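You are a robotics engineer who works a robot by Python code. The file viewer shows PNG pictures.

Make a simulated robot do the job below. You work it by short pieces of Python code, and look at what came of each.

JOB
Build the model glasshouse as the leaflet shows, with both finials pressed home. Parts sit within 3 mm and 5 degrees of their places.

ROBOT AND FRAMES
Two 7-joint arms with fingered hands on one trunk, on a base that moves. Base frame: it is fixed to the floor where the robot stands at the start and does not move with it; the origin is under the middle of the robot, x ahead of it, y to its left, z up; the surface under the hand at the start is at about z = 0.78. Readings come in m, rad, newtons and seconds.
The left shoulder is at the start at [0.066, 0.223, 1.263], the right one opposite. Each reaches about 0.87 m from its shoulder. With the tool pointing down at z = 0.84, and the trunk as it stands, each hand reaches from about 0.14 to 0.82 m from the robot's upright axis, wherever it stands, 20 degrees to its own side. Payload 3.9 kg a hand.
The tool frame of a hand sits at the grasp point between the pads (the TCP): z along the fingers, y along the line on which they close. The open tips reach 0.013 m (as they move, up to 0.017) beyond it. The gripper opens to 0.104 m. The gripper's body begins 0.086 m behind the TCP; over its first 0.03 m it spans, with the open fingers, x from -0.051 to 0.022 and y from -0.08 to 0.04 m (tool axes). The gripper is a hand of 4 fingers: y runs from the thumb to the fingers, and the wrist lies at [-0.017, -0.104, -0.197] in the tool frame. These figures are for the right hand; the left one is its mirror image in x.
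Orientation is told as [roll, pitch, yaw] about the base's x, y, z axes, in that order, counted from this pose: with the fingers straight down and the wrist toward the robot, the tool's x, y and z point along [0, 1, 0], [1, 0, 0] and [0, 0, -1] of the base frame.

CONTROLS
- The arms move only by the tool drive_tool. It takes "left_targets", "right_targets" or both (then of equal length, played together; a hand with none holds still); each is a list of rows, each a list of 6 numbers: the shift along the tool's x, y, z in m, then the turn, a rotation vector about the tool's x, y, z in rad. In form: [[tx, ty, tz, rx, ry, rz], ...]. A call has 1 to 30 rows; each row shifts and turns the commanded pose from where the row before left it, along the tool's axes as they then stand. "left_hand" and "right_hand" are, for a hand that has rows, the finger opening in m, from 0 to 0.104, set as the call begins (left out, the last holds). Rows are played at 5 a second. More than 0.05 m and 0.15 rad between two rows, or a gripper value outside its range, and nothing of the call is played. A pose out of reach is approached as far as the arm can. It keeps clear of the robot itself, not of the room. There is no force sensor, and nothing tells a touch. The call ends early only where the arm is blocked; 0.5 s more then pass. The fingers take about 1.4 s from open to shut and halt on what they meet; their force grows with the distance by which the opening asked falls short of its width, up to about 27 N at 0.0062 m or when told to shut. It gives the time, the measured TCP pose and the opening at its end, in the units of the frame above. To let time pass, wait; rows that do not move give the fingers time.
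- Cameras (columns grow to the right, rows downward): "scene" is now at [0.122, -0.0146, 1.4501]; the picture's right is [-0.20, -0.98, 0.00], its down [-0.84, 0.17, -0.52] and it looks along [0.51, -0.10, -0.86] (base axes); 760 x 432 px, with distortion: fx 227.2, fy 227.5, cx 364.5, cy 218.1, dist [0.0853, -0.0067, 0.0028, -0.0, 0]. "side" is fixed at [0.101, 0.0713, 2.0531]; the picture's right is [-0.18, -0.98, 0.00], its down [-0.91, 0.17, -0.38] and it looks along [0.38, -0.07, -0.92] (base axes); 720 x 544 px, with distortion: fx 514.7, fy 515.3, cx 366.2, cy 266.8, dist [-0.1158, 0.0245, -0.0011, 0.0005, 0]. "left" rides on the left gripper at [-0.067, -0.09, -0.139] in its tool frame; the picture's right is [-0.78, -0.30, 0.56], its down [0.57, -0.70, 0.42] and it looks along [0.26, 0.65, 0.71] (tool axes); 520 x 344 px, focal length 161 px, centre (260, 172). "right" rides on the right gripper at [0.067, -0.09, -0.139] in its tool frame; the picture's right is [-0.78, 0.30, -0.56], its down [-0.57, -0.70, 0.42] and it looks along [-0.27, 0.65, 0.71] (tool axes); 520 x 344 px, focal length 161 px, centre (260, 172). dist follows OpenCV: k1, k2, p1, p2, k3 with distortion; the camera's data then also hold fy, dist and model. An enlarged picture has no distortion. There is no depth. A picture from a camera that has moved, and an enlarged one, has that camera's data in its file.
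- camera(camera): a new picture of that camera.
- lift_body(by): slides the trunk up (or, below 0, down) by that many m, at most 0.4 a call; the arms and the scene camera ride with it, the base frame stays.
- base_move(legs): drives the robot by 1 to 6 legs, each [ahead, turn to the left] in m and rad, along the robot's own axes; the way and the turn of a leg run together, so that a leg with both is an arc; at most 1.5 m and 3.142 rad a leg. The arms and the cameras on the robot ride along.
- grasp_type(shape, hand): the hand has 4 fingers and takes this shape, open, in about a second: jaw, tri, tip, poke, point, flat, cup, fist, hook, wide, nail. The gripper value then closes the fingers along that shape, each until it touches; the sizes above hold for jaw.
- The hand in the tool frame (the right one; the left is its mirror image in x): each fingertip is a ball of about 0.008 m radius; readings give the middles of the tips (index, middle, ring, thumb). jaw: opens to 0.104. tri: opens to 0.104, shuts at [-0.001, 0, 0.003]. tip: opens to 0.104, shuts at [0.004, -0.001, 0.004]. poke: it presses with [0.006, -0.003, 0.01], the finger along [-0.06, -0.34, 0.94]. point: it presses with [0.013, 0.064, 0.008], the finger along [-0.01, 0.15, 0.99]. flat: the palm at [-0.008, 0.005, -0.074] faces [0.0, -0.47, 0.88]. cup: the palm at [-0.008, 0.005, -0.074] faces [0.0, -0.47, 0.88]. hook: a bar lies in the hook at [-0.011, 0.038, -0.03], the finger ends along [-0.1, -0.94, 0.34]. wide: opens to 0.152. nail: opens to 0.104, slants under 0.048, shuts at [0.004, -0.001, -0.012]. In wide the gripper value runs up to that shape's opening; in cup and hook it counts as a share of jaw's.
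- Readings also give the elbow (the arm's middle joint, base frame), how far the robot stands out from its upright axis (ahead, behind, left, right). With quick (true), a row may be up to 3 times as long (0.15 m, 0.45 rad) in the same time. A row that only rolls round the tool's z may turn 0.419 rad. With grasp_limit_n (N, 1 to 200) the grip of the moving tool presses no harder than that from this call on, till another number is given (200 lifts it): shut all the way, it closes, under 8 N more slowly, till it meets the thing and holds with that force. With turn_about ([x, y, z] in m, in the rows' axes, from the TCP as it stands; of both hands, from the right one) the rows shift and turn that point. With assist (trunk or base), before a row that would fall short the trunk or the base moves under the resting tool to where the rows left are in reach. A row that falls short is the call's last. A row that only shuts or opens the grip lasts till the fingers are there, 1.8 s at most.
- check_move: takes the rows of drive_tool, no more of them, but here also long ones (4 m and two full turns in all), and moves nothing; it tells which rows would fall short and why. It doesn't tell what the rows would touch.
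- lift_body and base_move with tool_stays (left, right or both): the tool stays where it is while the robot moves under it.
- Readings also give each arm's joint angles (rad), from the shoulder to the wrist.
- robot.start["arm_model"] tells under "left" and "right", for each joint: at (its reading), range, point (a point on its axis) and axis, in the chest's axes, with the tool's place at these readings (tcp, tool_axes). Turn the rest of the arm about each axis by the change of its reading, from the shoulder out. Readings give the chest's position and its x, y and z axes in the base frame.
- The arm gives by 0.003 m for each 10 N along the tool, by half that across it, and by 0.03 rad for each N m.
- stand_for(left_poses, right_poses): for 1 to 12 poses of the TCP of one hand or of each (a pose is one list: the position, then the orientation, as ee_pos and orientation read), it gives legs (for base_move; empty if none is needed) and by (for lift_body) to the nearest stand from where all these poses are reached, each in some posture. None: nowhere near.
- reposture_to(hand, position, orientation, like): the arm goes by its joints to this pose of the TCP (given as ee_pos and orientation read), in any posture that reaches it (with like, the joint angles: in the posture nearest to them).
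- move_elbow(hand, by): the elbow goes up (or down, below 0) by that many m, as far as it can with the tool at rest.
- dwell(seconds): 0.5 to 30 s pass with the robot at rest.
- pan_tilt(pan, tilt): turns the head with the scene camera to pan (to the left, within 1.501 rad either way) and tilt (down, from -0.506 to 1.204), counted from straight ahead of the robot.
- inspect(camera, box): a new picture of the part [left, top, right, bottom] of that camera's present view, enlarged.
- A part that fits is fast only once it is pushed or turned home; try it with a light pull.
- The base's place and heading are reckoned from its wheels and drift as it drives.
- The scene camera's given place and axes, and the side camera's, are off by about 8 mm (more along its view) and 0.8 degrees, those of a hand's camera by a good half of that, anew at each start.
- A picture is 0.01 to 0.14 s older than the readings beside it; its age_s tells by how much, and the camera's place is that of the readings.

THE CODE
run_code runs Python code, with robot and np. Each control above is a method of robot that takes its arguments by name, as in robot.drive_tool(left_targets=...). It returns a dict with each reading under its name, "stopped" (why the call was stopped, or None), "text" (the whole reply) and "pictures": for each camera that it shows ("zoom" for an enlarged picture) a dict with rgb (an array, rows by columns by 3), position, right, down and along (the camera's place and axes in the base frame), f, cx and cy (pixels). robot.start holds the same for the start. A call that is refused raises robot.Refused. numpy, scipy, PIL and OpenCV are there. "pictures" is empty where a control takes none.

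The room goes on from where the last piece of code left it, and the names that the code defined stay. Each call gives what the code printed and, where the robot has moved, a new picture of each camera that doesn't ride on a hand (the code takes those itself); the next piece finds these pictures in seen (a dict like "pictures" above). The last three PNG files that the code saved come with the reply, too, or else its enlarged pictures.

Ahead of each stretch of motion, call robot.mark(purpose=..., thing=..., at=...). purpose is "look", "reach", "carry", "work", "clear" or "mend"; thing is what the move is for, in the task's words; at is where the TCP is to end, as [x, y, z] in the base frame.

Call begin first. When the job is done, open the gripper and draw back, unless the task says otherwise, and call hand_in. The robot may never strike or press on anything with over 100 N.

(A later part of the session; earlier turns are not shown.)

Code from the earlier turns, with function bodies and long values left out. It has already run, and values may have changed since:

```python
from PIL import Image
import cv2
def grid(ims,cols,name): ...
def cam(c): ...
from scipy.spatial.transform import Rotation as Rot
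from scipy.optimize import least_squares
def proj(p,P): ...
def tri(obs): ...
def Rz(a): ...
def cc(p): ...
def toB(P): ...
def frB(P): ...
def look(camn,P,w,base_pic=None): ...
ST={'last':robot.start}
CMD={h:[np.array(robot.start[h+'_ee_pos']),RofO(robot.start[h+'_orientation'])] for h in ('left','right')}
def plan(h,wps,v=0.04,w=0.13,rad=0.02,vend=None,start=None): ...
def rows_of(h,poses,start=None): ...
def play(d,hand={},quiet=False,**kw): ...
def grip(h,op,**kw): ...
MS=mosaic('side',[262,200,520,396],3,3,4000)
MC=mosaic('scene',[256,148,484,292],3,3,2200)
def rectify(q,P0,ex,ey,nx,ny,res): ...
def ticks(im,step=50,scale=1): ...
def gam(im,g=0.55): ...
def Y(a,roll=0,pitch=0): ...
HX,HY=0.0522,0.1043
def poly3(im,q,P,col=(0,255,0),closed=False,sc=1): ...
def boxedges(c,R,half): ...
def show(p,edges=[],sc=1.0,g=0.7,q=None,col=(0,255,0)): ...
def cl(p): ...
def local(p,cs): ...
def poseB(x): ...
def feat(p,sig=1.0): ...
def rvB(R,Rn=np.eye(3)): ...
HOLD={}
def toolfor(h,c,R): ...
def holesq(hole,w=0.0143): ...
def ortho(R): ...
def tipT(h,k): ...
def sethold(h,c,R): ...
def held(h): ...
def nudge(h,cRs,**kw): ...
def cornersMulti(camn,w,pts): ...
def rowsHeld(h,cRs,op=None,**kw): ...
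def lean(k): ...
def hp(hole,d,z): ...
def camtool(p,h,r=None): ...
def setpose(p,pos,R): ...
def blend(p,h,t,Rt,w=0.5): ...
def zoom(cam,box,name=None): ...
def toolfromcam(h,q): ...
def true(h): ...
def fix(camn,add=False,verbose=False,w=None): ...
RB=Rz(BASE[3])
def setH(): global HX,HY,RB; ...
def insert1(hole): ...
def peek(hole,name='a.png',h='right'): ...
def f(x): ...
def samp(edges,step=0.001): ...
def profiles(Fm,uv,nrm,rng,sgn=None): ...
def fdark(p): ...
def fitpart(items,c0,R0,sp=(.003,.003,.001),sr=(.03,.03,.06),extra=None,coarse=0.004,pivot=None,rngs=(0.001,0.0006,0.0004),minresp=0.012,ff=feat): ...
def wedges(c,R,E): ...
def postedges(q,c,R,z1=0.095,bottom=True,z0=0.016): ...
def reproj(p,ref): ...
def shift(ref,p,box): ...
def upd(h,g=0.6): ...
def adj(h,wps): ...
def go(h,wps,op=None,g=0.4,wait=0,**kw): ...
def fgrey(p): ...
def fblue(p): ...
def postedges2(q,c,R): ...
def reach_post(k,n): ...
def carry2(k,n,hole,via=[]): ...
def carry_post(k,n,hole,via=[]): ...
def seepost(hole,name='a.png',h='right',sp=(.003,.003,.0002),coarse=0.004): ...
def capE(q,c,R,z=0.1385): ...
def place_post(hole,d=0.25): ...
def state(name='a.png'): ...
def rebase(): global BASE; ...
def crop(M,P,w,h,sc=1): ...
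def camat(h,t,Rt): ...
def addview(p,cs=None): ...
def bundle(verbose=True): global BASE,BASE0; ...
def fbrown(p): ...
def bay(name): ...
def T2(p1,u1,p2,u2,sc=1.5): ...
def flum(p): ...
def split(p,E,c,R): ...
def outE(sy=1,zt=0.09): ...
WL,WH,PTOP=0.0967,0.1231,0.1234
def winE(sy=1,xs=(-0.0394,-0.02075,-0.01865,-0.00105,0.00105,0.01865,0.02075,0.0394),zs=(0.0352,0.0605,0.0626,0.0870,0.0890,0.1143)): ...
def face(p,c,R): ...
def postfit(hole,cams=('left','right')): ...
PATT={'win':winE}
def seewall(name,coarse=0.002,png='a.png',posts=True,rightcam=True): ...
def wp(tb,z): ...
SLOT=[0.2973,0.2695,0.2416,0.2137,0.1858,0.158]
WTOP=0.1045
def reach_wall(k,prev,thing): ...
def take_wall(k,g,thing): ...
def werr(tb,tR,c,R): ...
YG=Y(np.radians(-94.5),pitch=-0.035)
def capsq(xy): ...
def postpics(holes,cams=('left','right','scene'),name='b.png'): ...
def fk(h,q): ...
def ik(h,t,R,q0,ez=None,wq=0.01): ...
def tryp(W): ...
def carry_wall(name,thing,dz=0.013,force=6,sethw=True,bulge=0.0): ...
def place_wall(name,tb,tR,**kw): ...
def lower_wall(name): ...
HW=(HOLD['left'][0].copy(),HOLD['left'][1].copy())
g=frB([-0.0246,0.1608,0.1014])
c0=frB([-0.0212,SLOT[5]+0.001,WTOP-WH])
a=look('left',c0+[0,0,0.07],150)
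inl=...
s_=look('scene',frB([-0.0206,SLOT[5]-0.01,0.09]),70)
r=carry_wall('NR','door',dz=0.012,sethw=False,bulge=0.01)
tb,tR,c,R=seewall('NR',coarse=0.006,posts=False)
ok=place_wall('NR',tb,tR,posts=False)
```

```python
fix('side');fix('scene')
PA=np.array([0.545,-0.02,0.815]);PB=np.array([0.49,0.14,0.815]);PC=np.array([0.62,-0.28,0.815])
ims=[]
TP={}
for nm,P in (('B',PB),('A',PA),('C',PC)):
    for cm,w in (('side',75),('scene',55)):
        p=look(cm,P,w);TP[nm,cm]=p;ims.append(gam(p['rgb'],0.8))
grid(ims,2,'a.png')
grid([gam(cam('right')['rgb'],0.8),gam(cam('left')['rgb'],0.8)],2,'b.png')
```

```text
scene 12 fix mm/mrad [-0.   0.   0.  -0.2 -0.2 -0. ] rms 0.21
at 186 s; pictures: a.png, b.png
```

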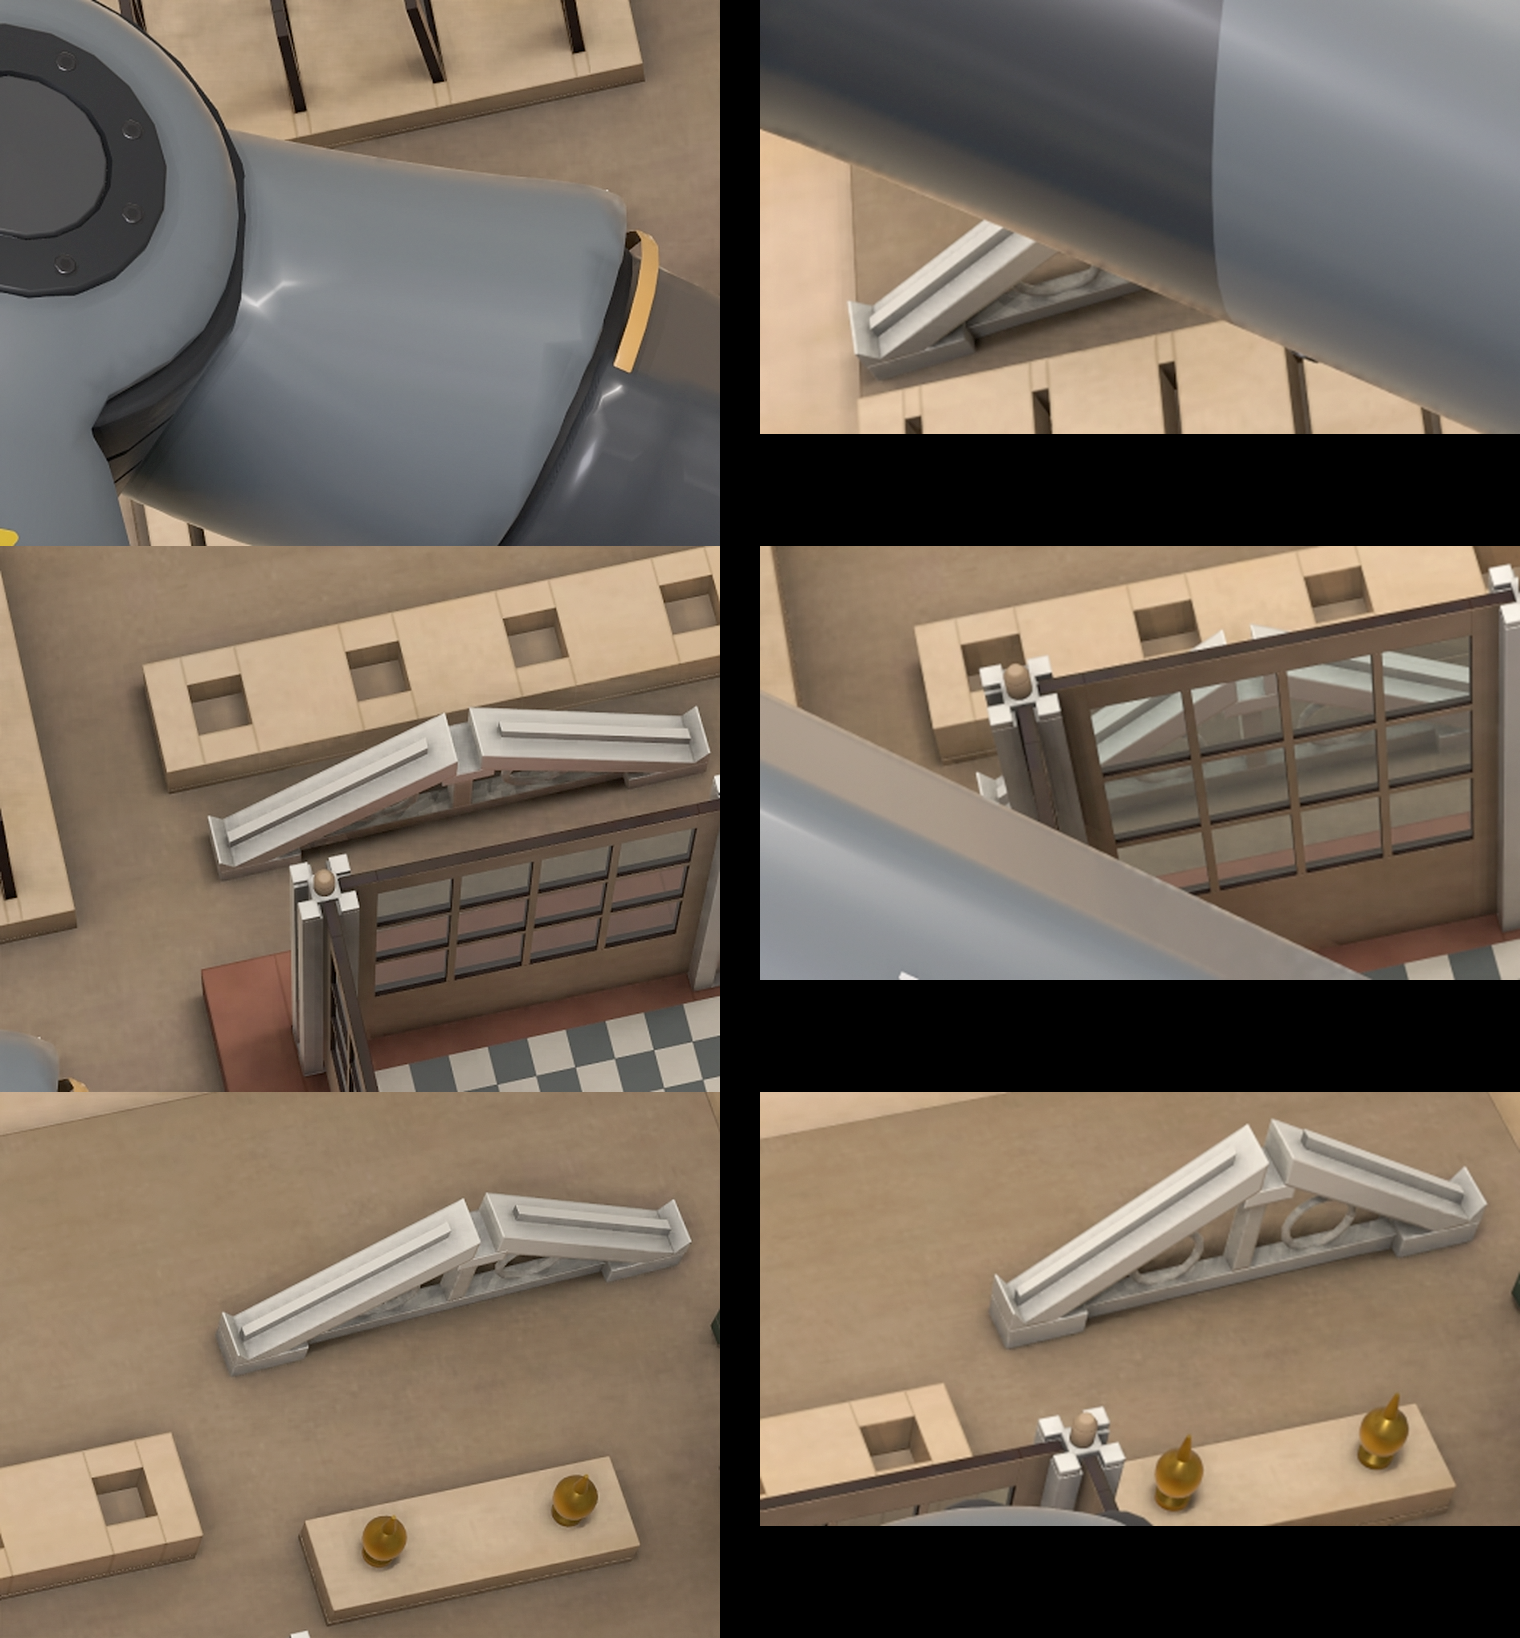

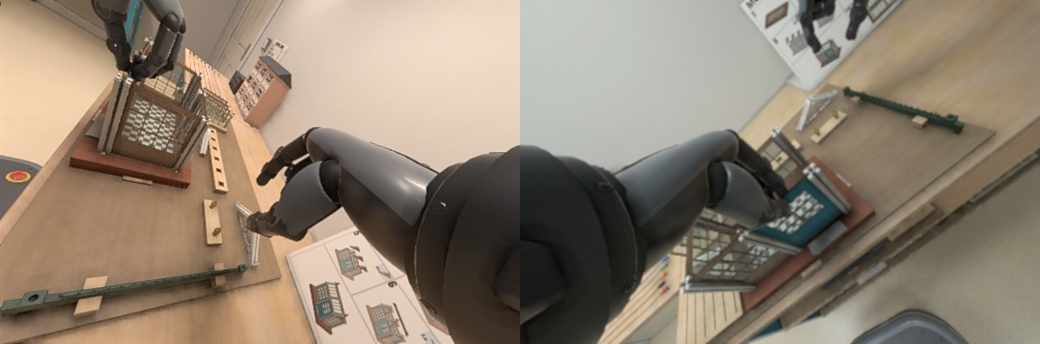

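```python
fix('left');fix('right',w=110)
PC=np.array([0.615,-0.28,0.812])
C1=look('side',PC,56);C2=look('scene',PC,42);C3=look('left',PC,60);C4=look('right',PC,110)
Image.fromarray(ticks(gam(C1['rgb'],0.8),100,2)).save('a.png') if False else None
```

```text
at 186 s; pictures: 2175_zoom.png, 2177_zoom.png, 2179_zoom.png
```

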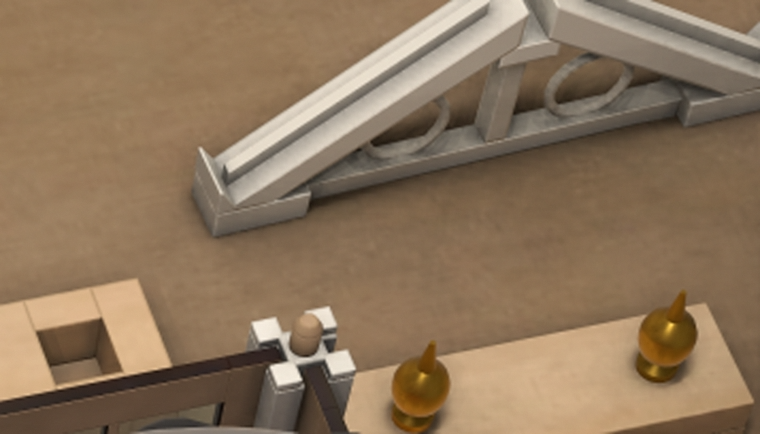

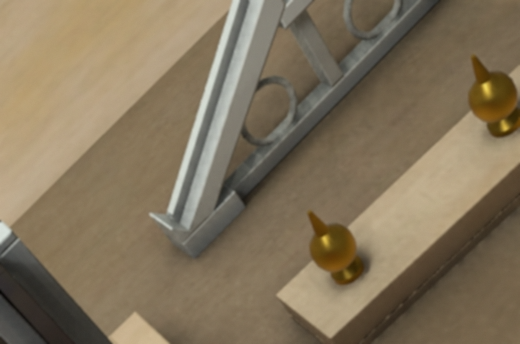

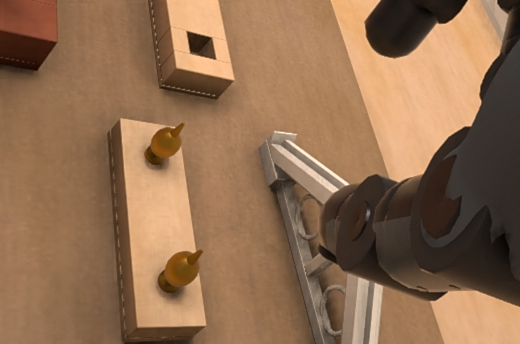

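```python
PC=np.array([0.632,-0.29,0.815])
C1=look('side',PC,56);C2=look('scene',PC,44);C3=look('left',PC,80);C4=look('right',PC,110)
grid([ticks(gam(C1['rgb'],0.8),50,2)],1,'a.png')
grid([ticks(gam(C2['rgb'],0.8),50,2)],1,'b.png')
grid([ticks(gam(C3['rgb'],0.8),50,2)],1,'c.png')
```

```text
at 186 s; pictures: a.png, b.png, c.png
```

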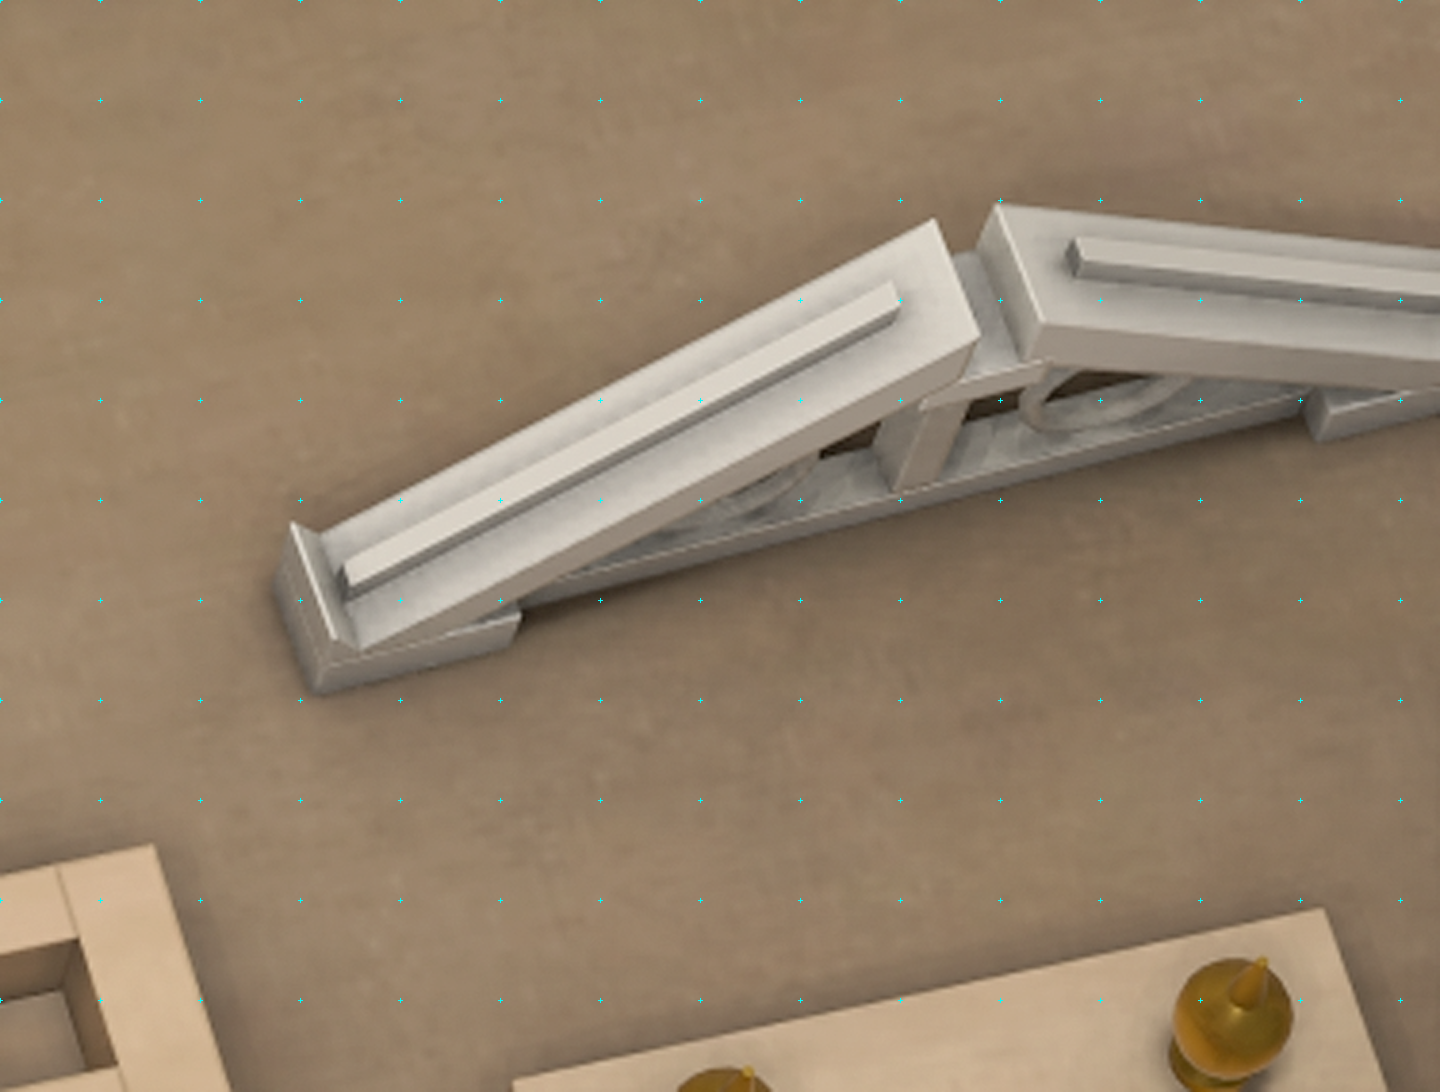

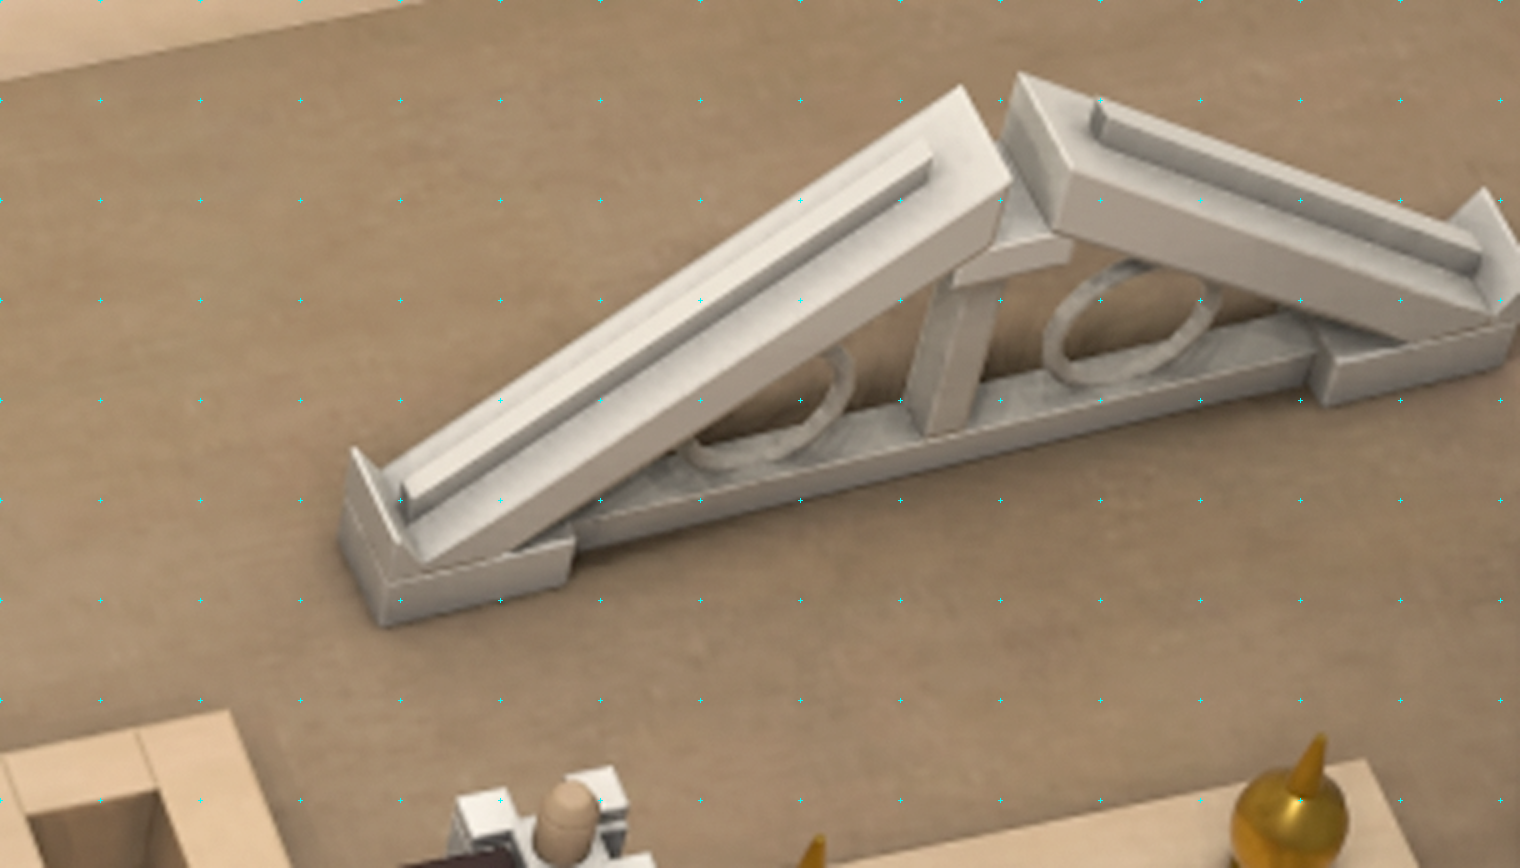

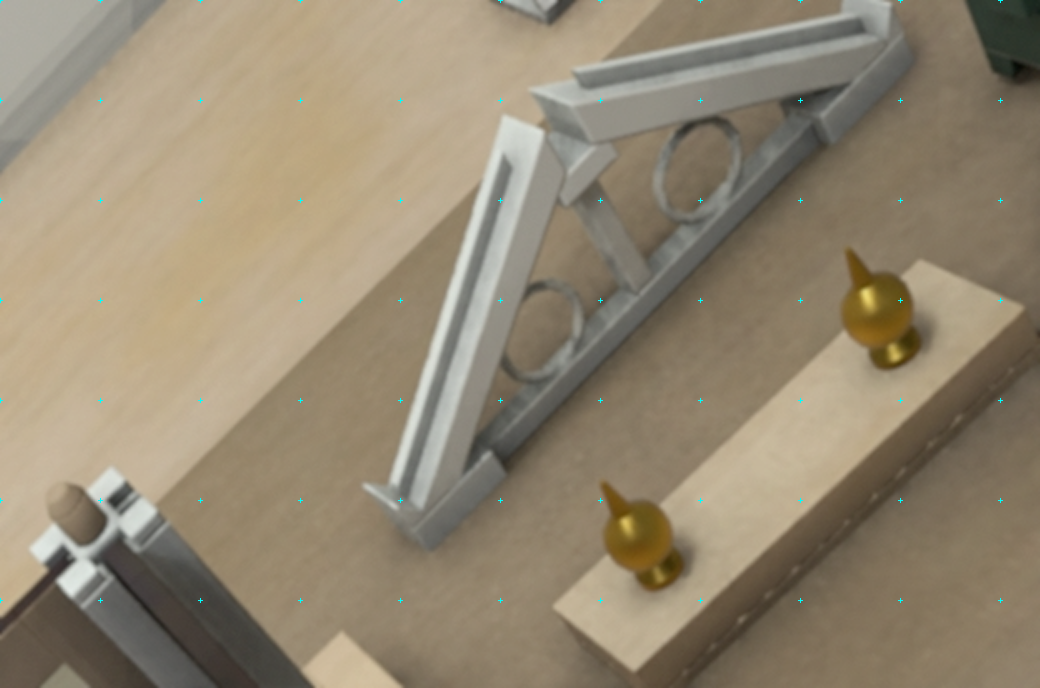

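```python
pts={
'apLn':((978,336),(1011,181),(545,130)),
'apLf':((934,219),(962,85),(505,115)),
'apRn':((1043,322),(1072,168),(572,107)),
'apRf':((999,205),(1020,72),(531,90)),
'rbL':((960,378),(992,243),(563,173)),
'rbR':((1021,362),(1056,228),(593,143)),
'fLlb':((317,697),(384,628),(429,549)),
'fLlt':((330,663),(391,584),(415,527)),
'fLrb':((512,645),(566,582),(507,473)),
'fLrt':((522,613),(575,537),(492,450)),
'lipn':((335,637),(400,540),(392,503)),
'lipf':((292,521),(354,447),(363,484)),
'fRlb':((1320,443),(1326,407),(830,145)),
'fRlt':((1332,412),(1337,366),(816,118)),
'fRrb':(None,(1505,364),(915,57)),
'fRrt':(None,(1514,323),(902,33)),
'ribUn':((902,303),(934,157),(505,150)),
'ribLn':((351,587),(411,502),None),
'rafL':((361,647),(425,560),(420,508)),
'sadL':((921,403),(954,272),(560,193)),
'sadR':((1040,362),(1071,235),(608,141)),
'sadRb':(None,(1068,262),(617,158)),
'kpL':((897,488),(925,435),(636,293)),
'kpR':((937,479),(966,427),(652,276)),
}
X={}
for k,v in pts.items():
    obs=[(cl(p),np.array(u)/2) for p,u in zip((C1,C2,C3),v) if u is not None]
    X[k],e=tri(obs);print(k,np.round(toB(X[k])*1e3,1),np.round(np.array(e)*1e3,2))
u=X['fLlb']-X['fRrb'];u[2]=0;u/=np.linalg.norm(u);vv=np.cross([0,0,1],u)
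o=(X['apLn']+X['apLf']+X['apRn']+X['apRf'])/4;o[2]=X['fLlb'][2]
print(u,o)
for k in X: print(k,np.round(np.array([u,vv,[0,0,1]])@(X[k]-o)*1e3,1))
```

```text
apLn [ 192.3 -216.8   29.9] [0.12 0.26 0.38]
apLf [ 206.3 -216.3   29.9] [0.08 0.16 0.14]
apRn [ 192.7 -223.8   29.3] [0.16 0.15 0.1 ]
apRf [ 206.5 -223.2   29.7] [0.3  0.34 0.09]
rbL [ 192.1 -216.2   20.6] [0.32 0.02 0.33]
rbR [ 192.6 -223.6   20.3] [0.23 0.14 0.11]
fLlb [ 188.7 -152.4  -20.3] [0.16 0.3  0.16]
fLlt [ 189.9 -153.1  -14.4] [0.36 0.44 0.12]
fLrb [ 190.6 -174.6  -21.4] [0.26 0.36 0.11]
fLrt [ 191.3 -174.9  -14.9] [0.24 0.38 0.16]
lipn [ 188.6 -152.1   -5.2] [0.12 0.36 0.24]
lipf [ 203.6 -152.    -7.2] [0.17 0.12 0.07]
fRlb [ 194.  -265.3  -20.8] [0.51 0.14 0.51]
fRlt [ 194.2 -265.1  -13.8] [0.55 0.38 0.44]
fRrb [ 194.5 -287.2  -20.1] [0.37 0.37]
fRrt [ 195.3 -287.1  -14.1] [0.4 0.4]
ribUn [ 197.8 -210.3   29.5] [0.02 0.3  0.29]
ribLn [ 195.1 -156.    -7.8] [0.23 0.23]
rafL [ 189.8 -156.2  -11.5] [0.11 0.12 0.04]
sadL [ 191.4 -212.7   18. ] [0.11 0.51 0.6 ]
sadR [ 193.3 -226.4   17.7] [0.17 0.12 0.23]
sadRb [ 193.1 -226.6   13.7] [0.15 0.15]
kpL [ 196.9 -217.9  -15.8] [0.49 0.32 0.17]
kpR [ 196.7 -222.4  -15.4] [0.34 0.15 0.22]
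[-0.084   0.9965  0.    ] [ 0.646  -0.3176  0.7918]
apLn [ 3.5  7.  50.1]
apLf [ 3.4 -7.  50.2]
apRn [-3.5  6.9 49.5]
apRf [-3.5 -6.9 50. ]
rbL [ 4.1  7.2 40.8]
rbR [-3.3  7.  40.6]
fLlb [68.   7.8  0. ]
fLlt [67.3  6.7  5.8]
fLrb [45.8  6.9 -1.1]
fLrt [45.5  6.2  5.4]
lipn [68.3  7.9 15.1]
lipf [67.8 -7.1 13. ]
fRlb [-45.    7.4  -0.5]
fRlt [-44.8   7.2   6.5]
fRrb [-66.9   7.8   0.2]
fRrt [-66.8   7.    6.1]
ribUn [ 9.8  1.2 49.7]
ribLn [64.1  1.6 12.4]
rafL [64.1  7.   8.7]
sadL [ 7.6  7.7 38.2]
sadR [-6.1  6.4 38. ]
sadRb [-6.3  6.6 34. ]
kpL [2.2 2.5 4.5]
kpR [-2.3  2.9  4.9]
at 186 s; pictures: none, as the robot has not moved
```

```python
def rect(x0,x1,z0,z1): return [(x0,z0),(x1,z0),(x1,z1),(x0,z1)]
TD=dict(W=7.0,f0=45.2,f1=67.4,fh=6.2,n=3.5,ap=50.0,sl=34.3,rt=9.3,e=64.1,lip=6.6,rw=1.4,rh=3.3,r0=8.0,sw=7.0,s0=34.0,s1=38.0,kw=2.25,ky=3.0,ty=4.0,th=4.8)
def truss(d):
    a=np.radians(d['sl']);t=np.tan(a);nx,nz=np.sin(a),np.cos(a);top=lambda x:d['ap']-(x-d['n'])*t
    xb=d['n']+(d['ap']-d['rt']-d['fh'])/t
    e=d['e'];ze=top(e)
    half=[(rect(d['f0'],d['f1'],0,d['fh']),d['W']),
      ([(d['n'],d['ap']-d['rt']),(xb,d['fh']),(e,d['fh']),(e,ze),(d['n'],d['ap'])],d['W']),
      ([(d['r0'],top(d['r0'])),(e-1.8,top(e-1.8)),(e-1.8+nx*d['rh'],top(e-1.8)+nz*d['rh']),(d['r0']+nx*d['rh'],top(d['r0'])+nz*d['rh'])],d['rw']),
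      ([(e,ze),(e+1.0*nz,ze-1.0*nx),(e+1.0*nz+nx*d['lip']*.85,ze-1.0*nx+nz*d['lip']*.85),(e+nx*d['lip'],ze+nz*d['lip'])],d['W'])]
    P=half+[([(-x,z) for x,z in p][::-1],w) for p,w in half]
    P+=[(rect(-d['sw'],d['sw'],d['s0'],d['s1']),d['W']),(rect(-d['kw'],d['kw'],d['th'],d['s0']),d['ky']),(rect(-d['f0'],d['f0'],0,d['th']),d['ty'])]
    return [(np.array(p)*1e-3,-w*1e-3,w*1e-3) for p,w in P]
def sedges(S):
    E=[]
    for p,y0,y1 in S:
        for i in range(len(p)):
            a,b=p[i],p[(i+1)%len(p)]
            E+=[[(a[0],y,a[1]),(b[0],y,b[1])] for y in(y0,y1)]+[[(a[0],y0,a[1]),(a[0],y1,a[1])]]
    return np.array(E)
def splanes(S):
    out=[]
    for p,y0,y1 in S:
        N=[];D=[];cen=p.mean(0)
        for i in range(len(p)):
            a,b=p[i],p[(i+1)%len(p)];n=np.array([b[1]-a[1],a[0]-b[0]]);n/=np.linalg.norm(n)
            if n@(a-cen)<0:n=-n
            N.append([n[0],0,n[1]]);D.append(n@a)
        out.append((np.array(N+[[0,1,0],[0,-1,0]],float),np.array(D+[y1,-y0])))
    return out
def svis(S,P,eye,eps=0.00004):
    V=eye-P;ok=np.ones(len(P),bool)
    for N,D in splanes(S):
        num=(D-eps)[None,:]-P@N.T;den=V@N.T
        with np.errstate(divide='ignore',invalid='ignore'): t=num/den
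        t0=np.where(den<0,t,-np.inf).max(1).clip(0,None);t1=np.where(den>0,t,np.inf).min(1).clip(None,1)
        ok&=~(t0<t1)
    return ok
def visE(S,c,R,p,skip=None,step=0.001,occ=None):
    """visible pieces of the solid's edges, as edge list in part frame"""
    eye=R.T@(cl(p)['position']-c);out=[]
    for a,b in sedges(S):
        L=np.linalg.norm(b-a)
        if L<0.0025: continue
        n=max(3,int(L/step));t=(np.arange(n)+0.5)/n;P=a+(b-a)*t[:,None];ok=svis(S,P,eye)
        if occ is not None: ok&=occ(c+P@R.T,cl(p))
        if skip is not None: ok&=~skip(P)
        i=0
        while i<n:
            if ok[i]:
                j=i
                while j+1<n and ok[j+1]: j+=1
                if j-i>=2: out.append([P[i],P[j]])
                i=j
            i+=1
    return out
def fitdims(model,d,keys,views,poses,rg=0.0005,prior=0.5,ff=feat):
    """views: (pic,pose index). poses: list of [c,R]"""
    S=model(d);E=sedges(S);idx=[];ts=[]
    for k,(a,b) in enumerate(E):
        L=np.linalg.norm(b-a)
        if L<0.0025: continue
        n=max(2,int(L/0.001))
        for t in (np.arange(n)+.5)/n:
            if min(t,1-t)*L>0.0007: idx.append(k);ts.append(t)
    idx=np.array(idx);ts=np.array(ts)[:,None];pt=lambda E:E[idx,0]*(1-ts)+E[idx,1]*ts
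    P=pt(E);D=E[idx,1]-E[idx,0];D/=np.linalg.norm(D,axis=1)[:,None];M=[]
    for p,j in views:
        c,R=poses[j];q=cl(p);W=c+P@R.T;uv=proj(q,W);t=proj(q,W+1e-4*D@R.T)-uv;t/=np.linalg.norm(t,axis=1)[:,None];n=np.c_[-t[:,1],t[:,0]]
        H,Wd=q['rgb'].shape[:2];ok=(uv[:,0]>4)&(uv[:,1]>4)&(uv[:,0]<Wd-4)&(uv[:,1]<H-4)&svis(S,P,R.T@(q['position']-c))
        sc=q['f']/((W-q['position'])@q['along']);s_,G=profiles(ff(p),uv,n,max(2,int(rg*sc.mean())),np.zeros(len(uv)))
        k=(G*np.exp(-0.5*(s_/(s_.max()+1))**2)).argmax(1);ok&=(k>0)&(k<len(s_)-1)&(G.max(1)>0.02);k=k.clip(1,len(s_)-2);i=np.arange(len(k))
        a_,b_,c_=G[i,k-1],G[i,k],G[i,k+1];dd=s_[k]+0.5*np.clip(0.5*(a_-c_)/(a_-2*b_+c_-1e-9),-1,1)
        M.append((q,j,ok,(uv+n*dd[:,None])[ok],n[ok],sc[ok]))
    nk=len(keys);nP=len(poses)
    def un(x):
        d2=dict(d);d2.update({k:d[k]+x[i] for i,k in enumerate(keys)})
        return d2,[[c+x[nk+6*j:nk+6*j+3]*1e-3,Rot.from_rotvec(x[nk+6*j+3:nk+6*j+6]*1e-2).as_matrix()@R] for j,(c,R) in enumerate(poses)]
    def f(x):
        d2,ps=un(x);P=pt(sedges(model(d2)));sh=x[nk+6*nP:].reshape(-1,2)
        r=np.concatenate([((proj(q,ps[j][0]+P[ok]@ps[j][1].T)-m)*n).sum(1)/sc/0.00012+n@sh[v]/0.12 for v,(q,j,ok,m,n,sc) in enumerate(M)])
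        return np.r_[np.sign(r)*np.sqrt(np.log1p(r*r))*0.5,x[:nk]/prior,(x[nk:nk+6*nP].reshape(-1,6)/[1,1,1,.3,.3,1]).ravel(),sh.ravel()/0.2]
    s=least_squares(f,np.zeros(nk+6*nP+2*len(M)));return un(s.x)
cC=o.copy();RC=np.c_[u,vv,[0,0,1]]
poses=[[cC,RC]];d=dict(TD)
for it,rg in enumerate((0.0008,0.0006,0.0005,0.0004)):
    d,poses=fitdims(truss,d,list(TD),[(C1,0),(C2,0),(C3,0),(TP['C','side'],0),(TP['C','scene'],0)],poses,rg=rg)
print({k:round(v,2) for k,v in d.items()},toB(poses[0][0])*1e3,np.degrees(rvB(poses[0][1])))
S=truss(d);c,R=poses[0]
grid([show(p,wedges(c,R,visE(S,c,R,p)),1.4 if p is C3 else 1.0,q=cl(p)) for p in (C1,C2,C3,TP['C','scene'])],2,'a.png')
```

```text
{'W': np.float64(7.13), 'f0': np.float64(45.59), 'f1': np.float64(67.64), 'fh': np.float64(7.41), 'n': np.float64(3.17), 'ap': np.float64(51.37), 'sl': np.float64(35.02), 'rt': np.float64(8.55), 'e': np.float64(63.52), 'lip': np.float64(6.97), 'rw': np.float64(1.44), 'rh': np.float64(3.59), 'r0': np.float64(7.99), 'sw': np.float64(6.98), 's0': np.float64(35.78), 's1': np.float64(40.44), 'kw': np.float64(2.53), 'ky': np.float64(2.98), 'ty': np.float64(3.3), 'th': np.float64(4.5)} [ 199.128  -219.5084  -20.7081] [-0.2668 -0.3436 92.5398]
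at 186 s; pictures: a.png
```

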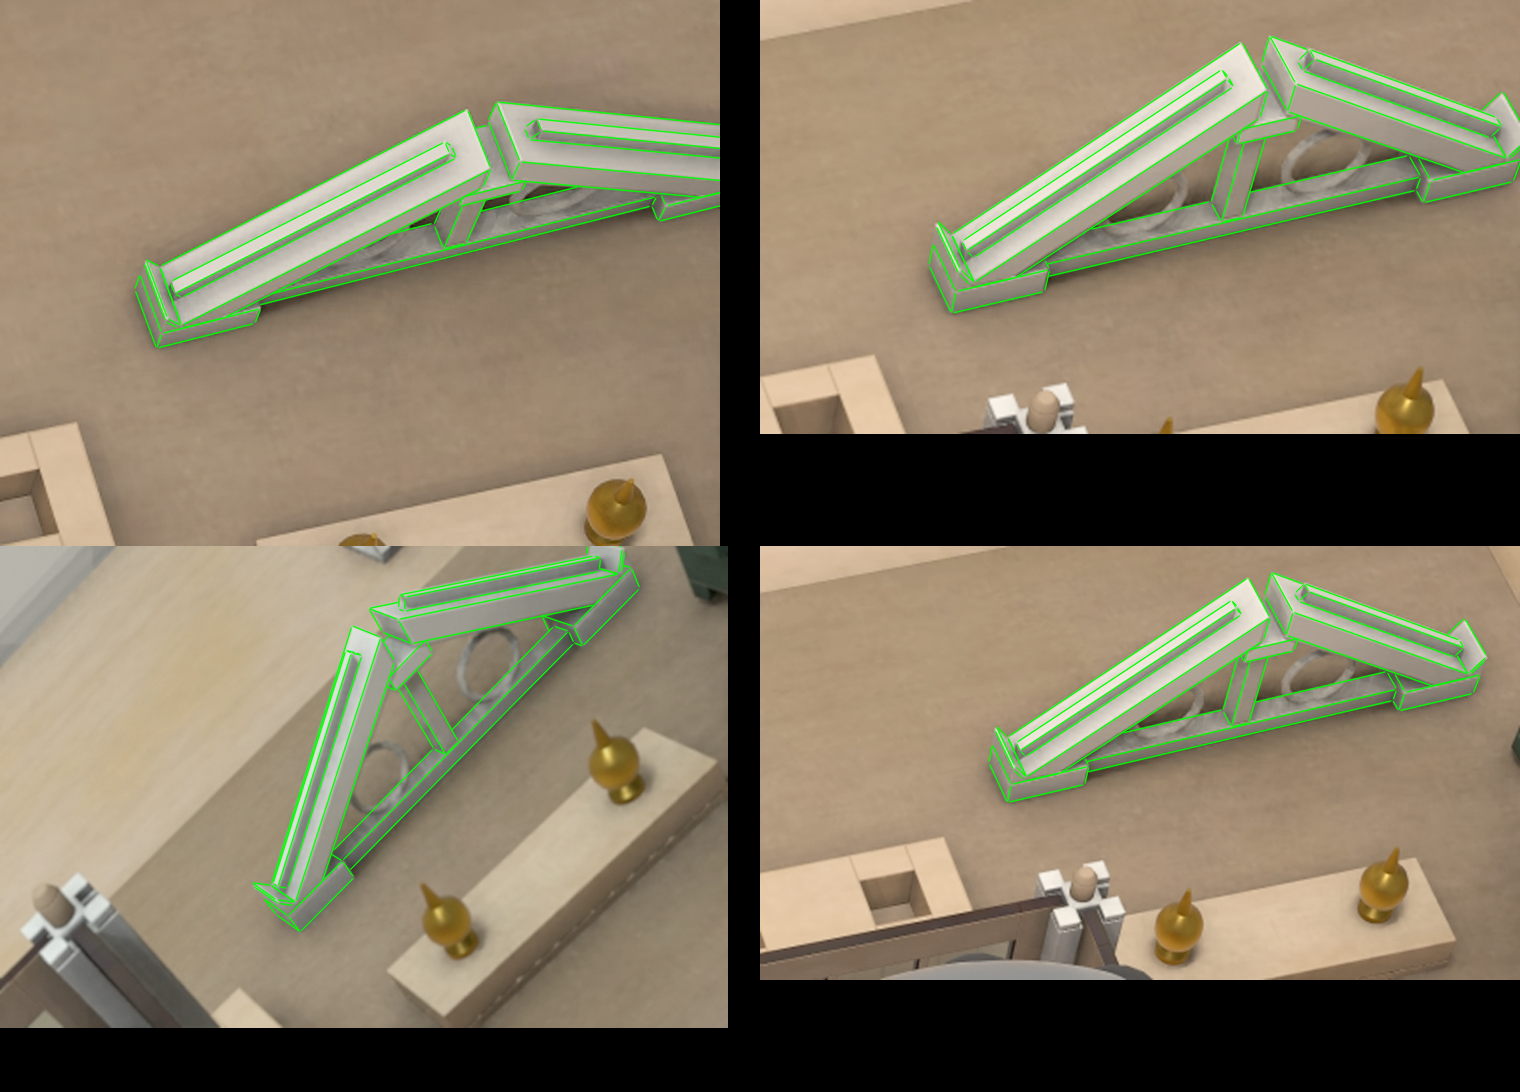

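```python
TD={k:float(v) for k,v in d.items()};TS=truss(TD);TRC=poses[0]
def crop(M,P,half):
    q=cc(M);uv=proj(q,np.array(P))[0];x0,y0=int(max(uv[0]-half,0)),int(max(uv[1]-half*.6,0))
    p=dict(M);p['rgb']=M['rgb'][y0:y0+int(1.2*half),x0:x0+2*half].copy();p['cx']=M['cx']-x0;p['cy']=M['cy']-y0;return p
def fitsolid(S,pics,c,R,sp,sr,coarse=0.003,pivot=None,occ=None,skip=None,n=2,ff=feat):
    for k in range(n):
        items=[(p,E,ff) for p in pics for E in [visE(S,c,R,p,occ=occ,skip=skip)] if E]
        c,R,sd,inl=fitpart(items,c,R,sp=sp,sr=sr,coarse=coarse if k==0 else 0,pivot=pivot,rngs=(0.0008,0.0005) if k==0 else (0.0005,0.0004))
    return c,R,sd,inl
ims=[]
for nm,b in (('A',(0.110,0.082)),('B',(0.058,0.243))):
    c=frB([*b,-0.0205]);R=RB@Rz(np.pi/2)
    pics=[crop(MS,c+[0,0,.02],380),crop(MC,c+[0,0,.02],380)]+([TP['A','side']] if nm=='A' else [])
    c,R,sd,inl=fitsolid(TS,pics,c,R,(.008,.008,.0003),(.002,.002,.05),coarse=0.012)
    print(nm,toB(c)*1e3,np.degrees(rvB(R)),inl);globals()['TR'+nm]=[c,R]
    ims+=[show(p,wedges(c,R,visE(TS,c,R,p)),q=cl(p)) for p in pics[:2]]
grid(ims,2,'a.png')
```

```text
A [117.6846  52.4681 -20.774 ] [-0.3265 -0.1669 90.672 ] [(1130, 1440), (1111, 1479), (1095, 1440)]
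B [ 60.8558 243.5212 -21.1179] [-0.1881 -0.1404 94.6787] [(1003, 1377), (668, 1487)]
at 186 s; pictures: a.png
```

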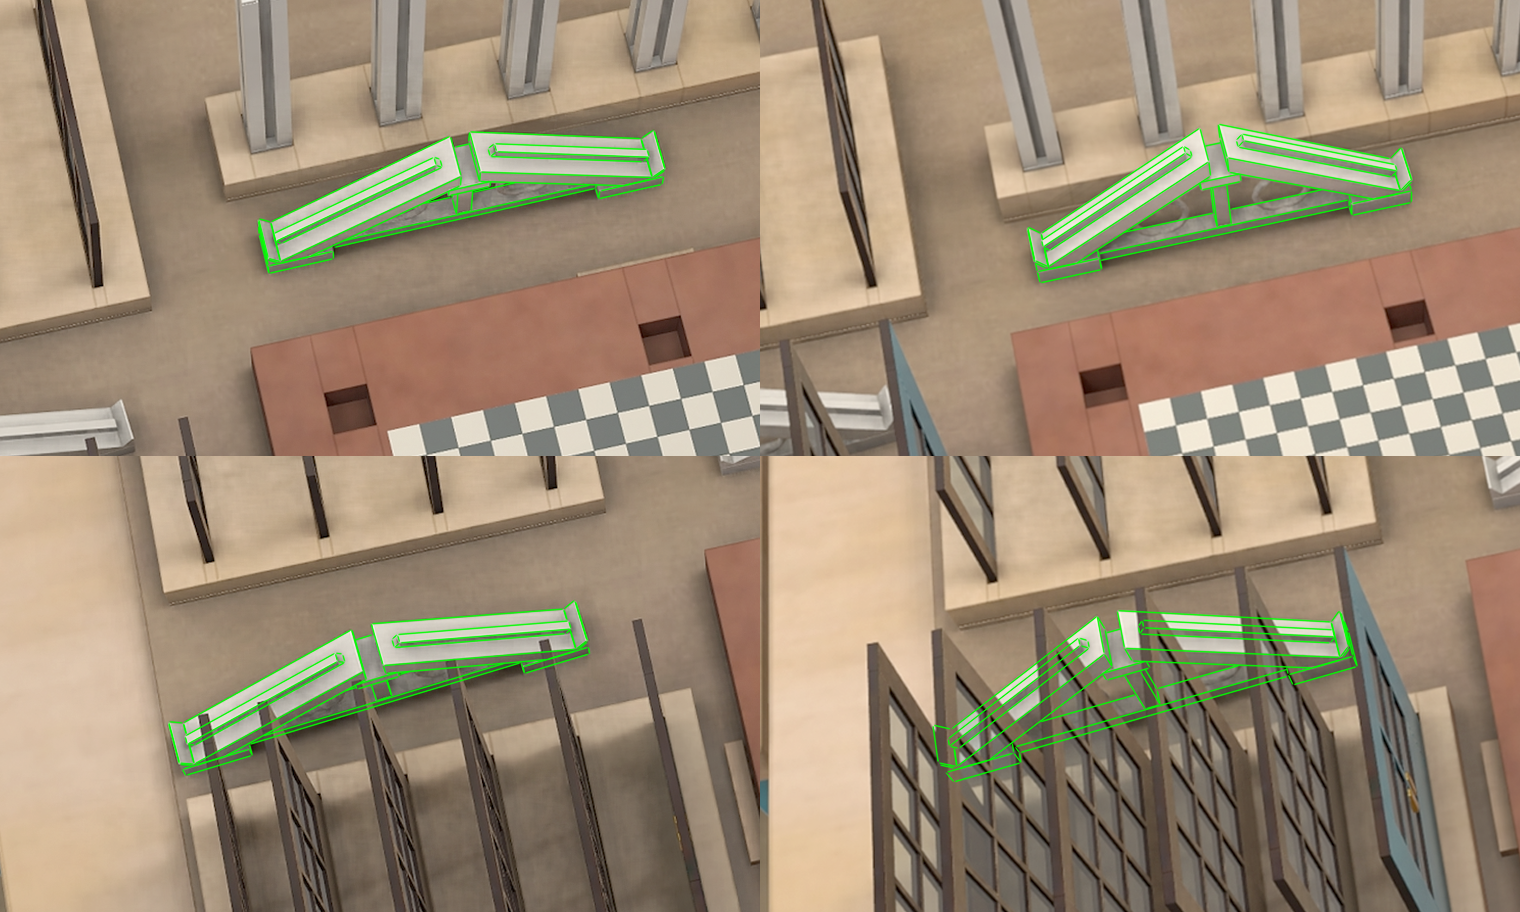

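```python
t,Rt=true('left')
p=zoom('right',[40,0,260,146]);q=cl(p);print(toB(q['position']),Rt.T@(q['position']-t))
res=0.0002;P0=t+Rt@[-0.005,0,-0.045]
im=rectify(q,P0,Rt[:,1],Rt[:,2],800,650,res);im=gam(im,0.55).copy()
for y in range(-80,81,10):
    cv2.line(im,(int(400+y*5),0),(int(400+y*5),650),(0,255,0) if y%50==0 else (0,140,140),1);cv2.putText(im,str(y),(int(400+y*5),640),0,0.4,(255,255,0))
for h in range(-10,111,10):
    v=int(325+(45-h)*5);cv2.line(im,(0,v),(800,v),(0,255,0) if h%50==0 else (0,140,140),1);cv2.putText(im,str(h),(2,v),0,0.4,(255,255,0))
grid([im,gam(p['rgb'],0.6)],2,'a.png');print(ST['last']['left_fingertips'])
```

```text
[-0.0277 -0.3513  0.24  ] [-0.2871  0.0795 -0.1167]
[[-0.0069, 0.0065, 0.0045], [0.012, 0.0054, 0.0048], [0.0304, 0.0014, -0.0002], [-0.0008, -0.0088, 0.0031]]
at 186 s; pictures: a.png
```

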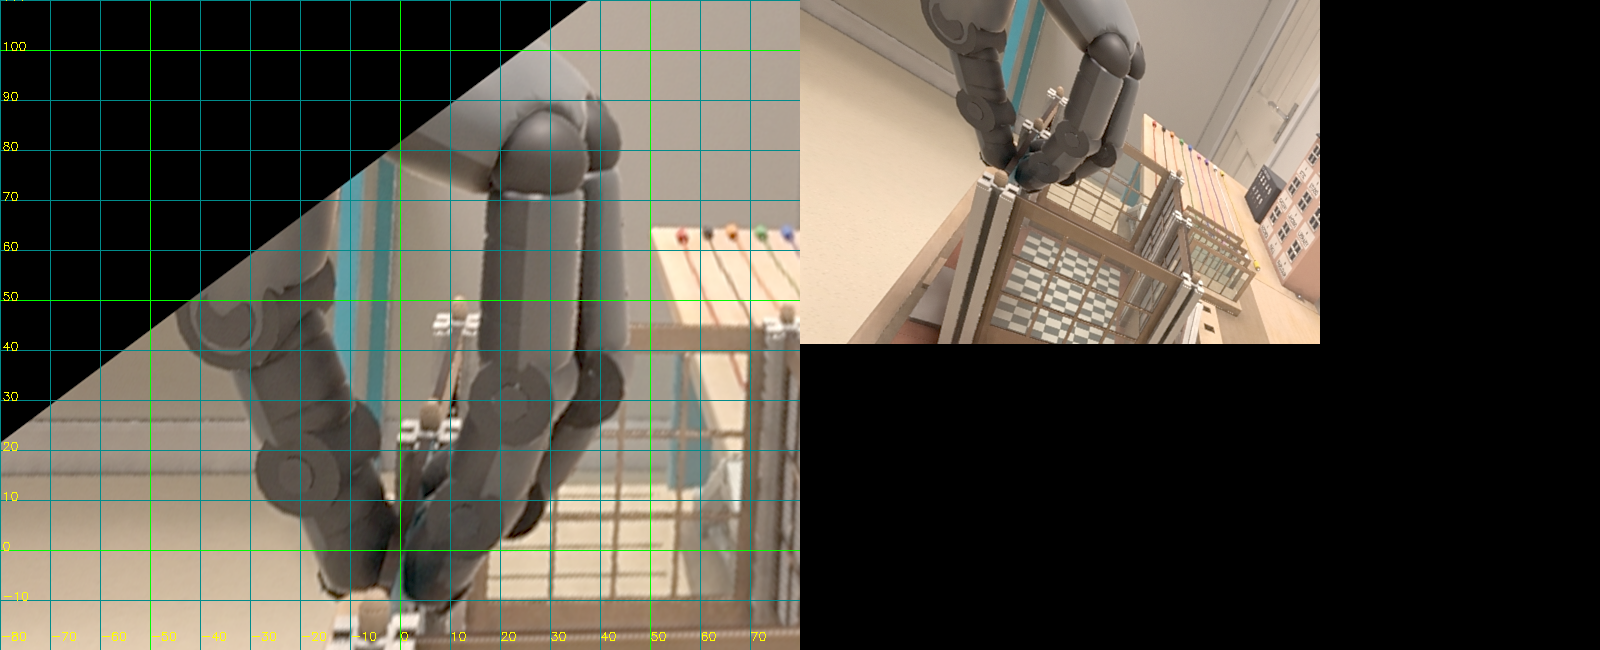

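```python
def trgrasp(h,c,R,pitch=0.0,off=0.0,zg=0.0415):
    yw=rvB(R)[2]-np.pi/2;Rt=Y(yw,0,pitch);sx=1 if h=='left' else -1
    return c+[0,0,zg]-Rt@np.array([0.0008*sx,off,0.0035]),Rt
gB,RgB=trgrasp('left',*TRB,pitch=-0.07,off=0.0012)
print(toB(gB),RB.T@RgB[:,2])
p=true('left')[0]
W=[(p+[0,0,0.055],None),(gB+[0,-0.02,0.15],RgB),(gB+[0,0,0.026],RgB)]
ps=plan('left',adj('left',W),v=0.045,w=0.13,rad=0.025)
print(len(ps),robot.check_move(left_targets=rows_of('left',ps[:30]))['text'][:200])
print(np.round([toB(p_)*1e3 for p_,_ in ps]))
```

```text
[0.0595 0.2426 0.0238] [ 0.0697  0.0057 -0.9976]
13 every row is in reach
left fingertips at the last pose, as now bent (base frame): [[0.495, 0.133, 0.858], [0.49, 0.151, 0.858], [0.485, 0.169, 0.861], [0.478, 0.138, 0.858]]
[[-53. -56. 138.]
 [-52. -51. 167.]
 [-39. -19. 175.]
 [-23.  21. 174.]
 [ -7.  61. 174.]
 [  9. 100. 174.]
 [ 24. 140. 174.]
 [ 40. 180. 174.]
 [ 54. 216. 169.]
 [ 57. 229. 134.]
 [ 58. 236.  92.]
 [ 58. 240.  64.]
 [ 58. 242.  50.]]
at 186 s; pictures: scene, side
```

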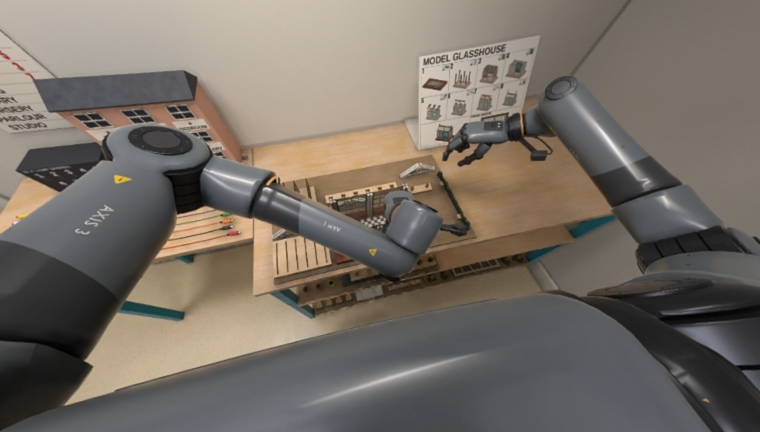

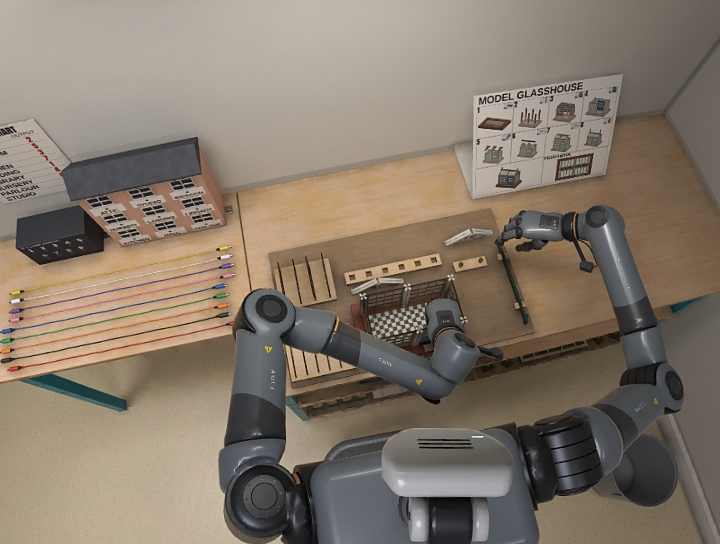

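```python
robot.mark(purpose='clear',thing='door',at=(p+[0,0,0.05]).tolist())
play({'left':[tuple(CMD['left'])]},{'left':0.016},quiet=True)
robot.mark(purpose='reach',thing='truss',at=gB.tolist())
upd('left',0.5)
r=go('left',W,op=0.022,v=0.045,w=0.13,rad=0.025)
fix('left',w=70,verbose=True);fix('side');fix('scene');rebase()
c,R=TRB
a=look('left',c+[0,0,0.02],170);s_=look('scene',c+[0,0,0.03],60);s2=look('side',c+[0.02,0,0.03],80)
c,R,sd,inl=fitsolid(TS,[a],c,R,(.002,.002,.001),(.004,.004,.01),coarse=0.003);print(toB(c)*1e3,np.degrees(rvB(R)),inl)
grid([show(a,wedges(c,R,visE(TS,c,R,a)),1.45,q=cl(a)),show(s_,wedges(c,R,visE(TS,c,R,s_)),q=cl(s_)),gam(s2['rgb'],0.7),gam(look('right',c+[0,0,0.06],60)['rgb'],0.7)],2,'a.png')
print([np.round(toB(tipT('left',k))*1e3,1) for k in range(4)])
```

```text
left t 190.1 pos [0.4857 0.1391 0.8603] ori [ 0.001 -0.068  0.122] err mm [-0.2  0.3 -1.7] w 0.021 stop None
left no checker 3
base shift [0.4118 0.1549 0.4506] 85 0.5809487814400093
[ 59.9151 243.4942 -21.373 ] [-0.1791 -0.3087 94.6085] [(658, 1461)]
[array([ 77.9, 235.4,  46. ]), array([ 77.2, 254.7,  45.4]), array([ 75.9, 274.5,  50.1]), array([ 40.2, 240. ,  43.7])]
at 190 s; pictures: scene, side, a.png
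```

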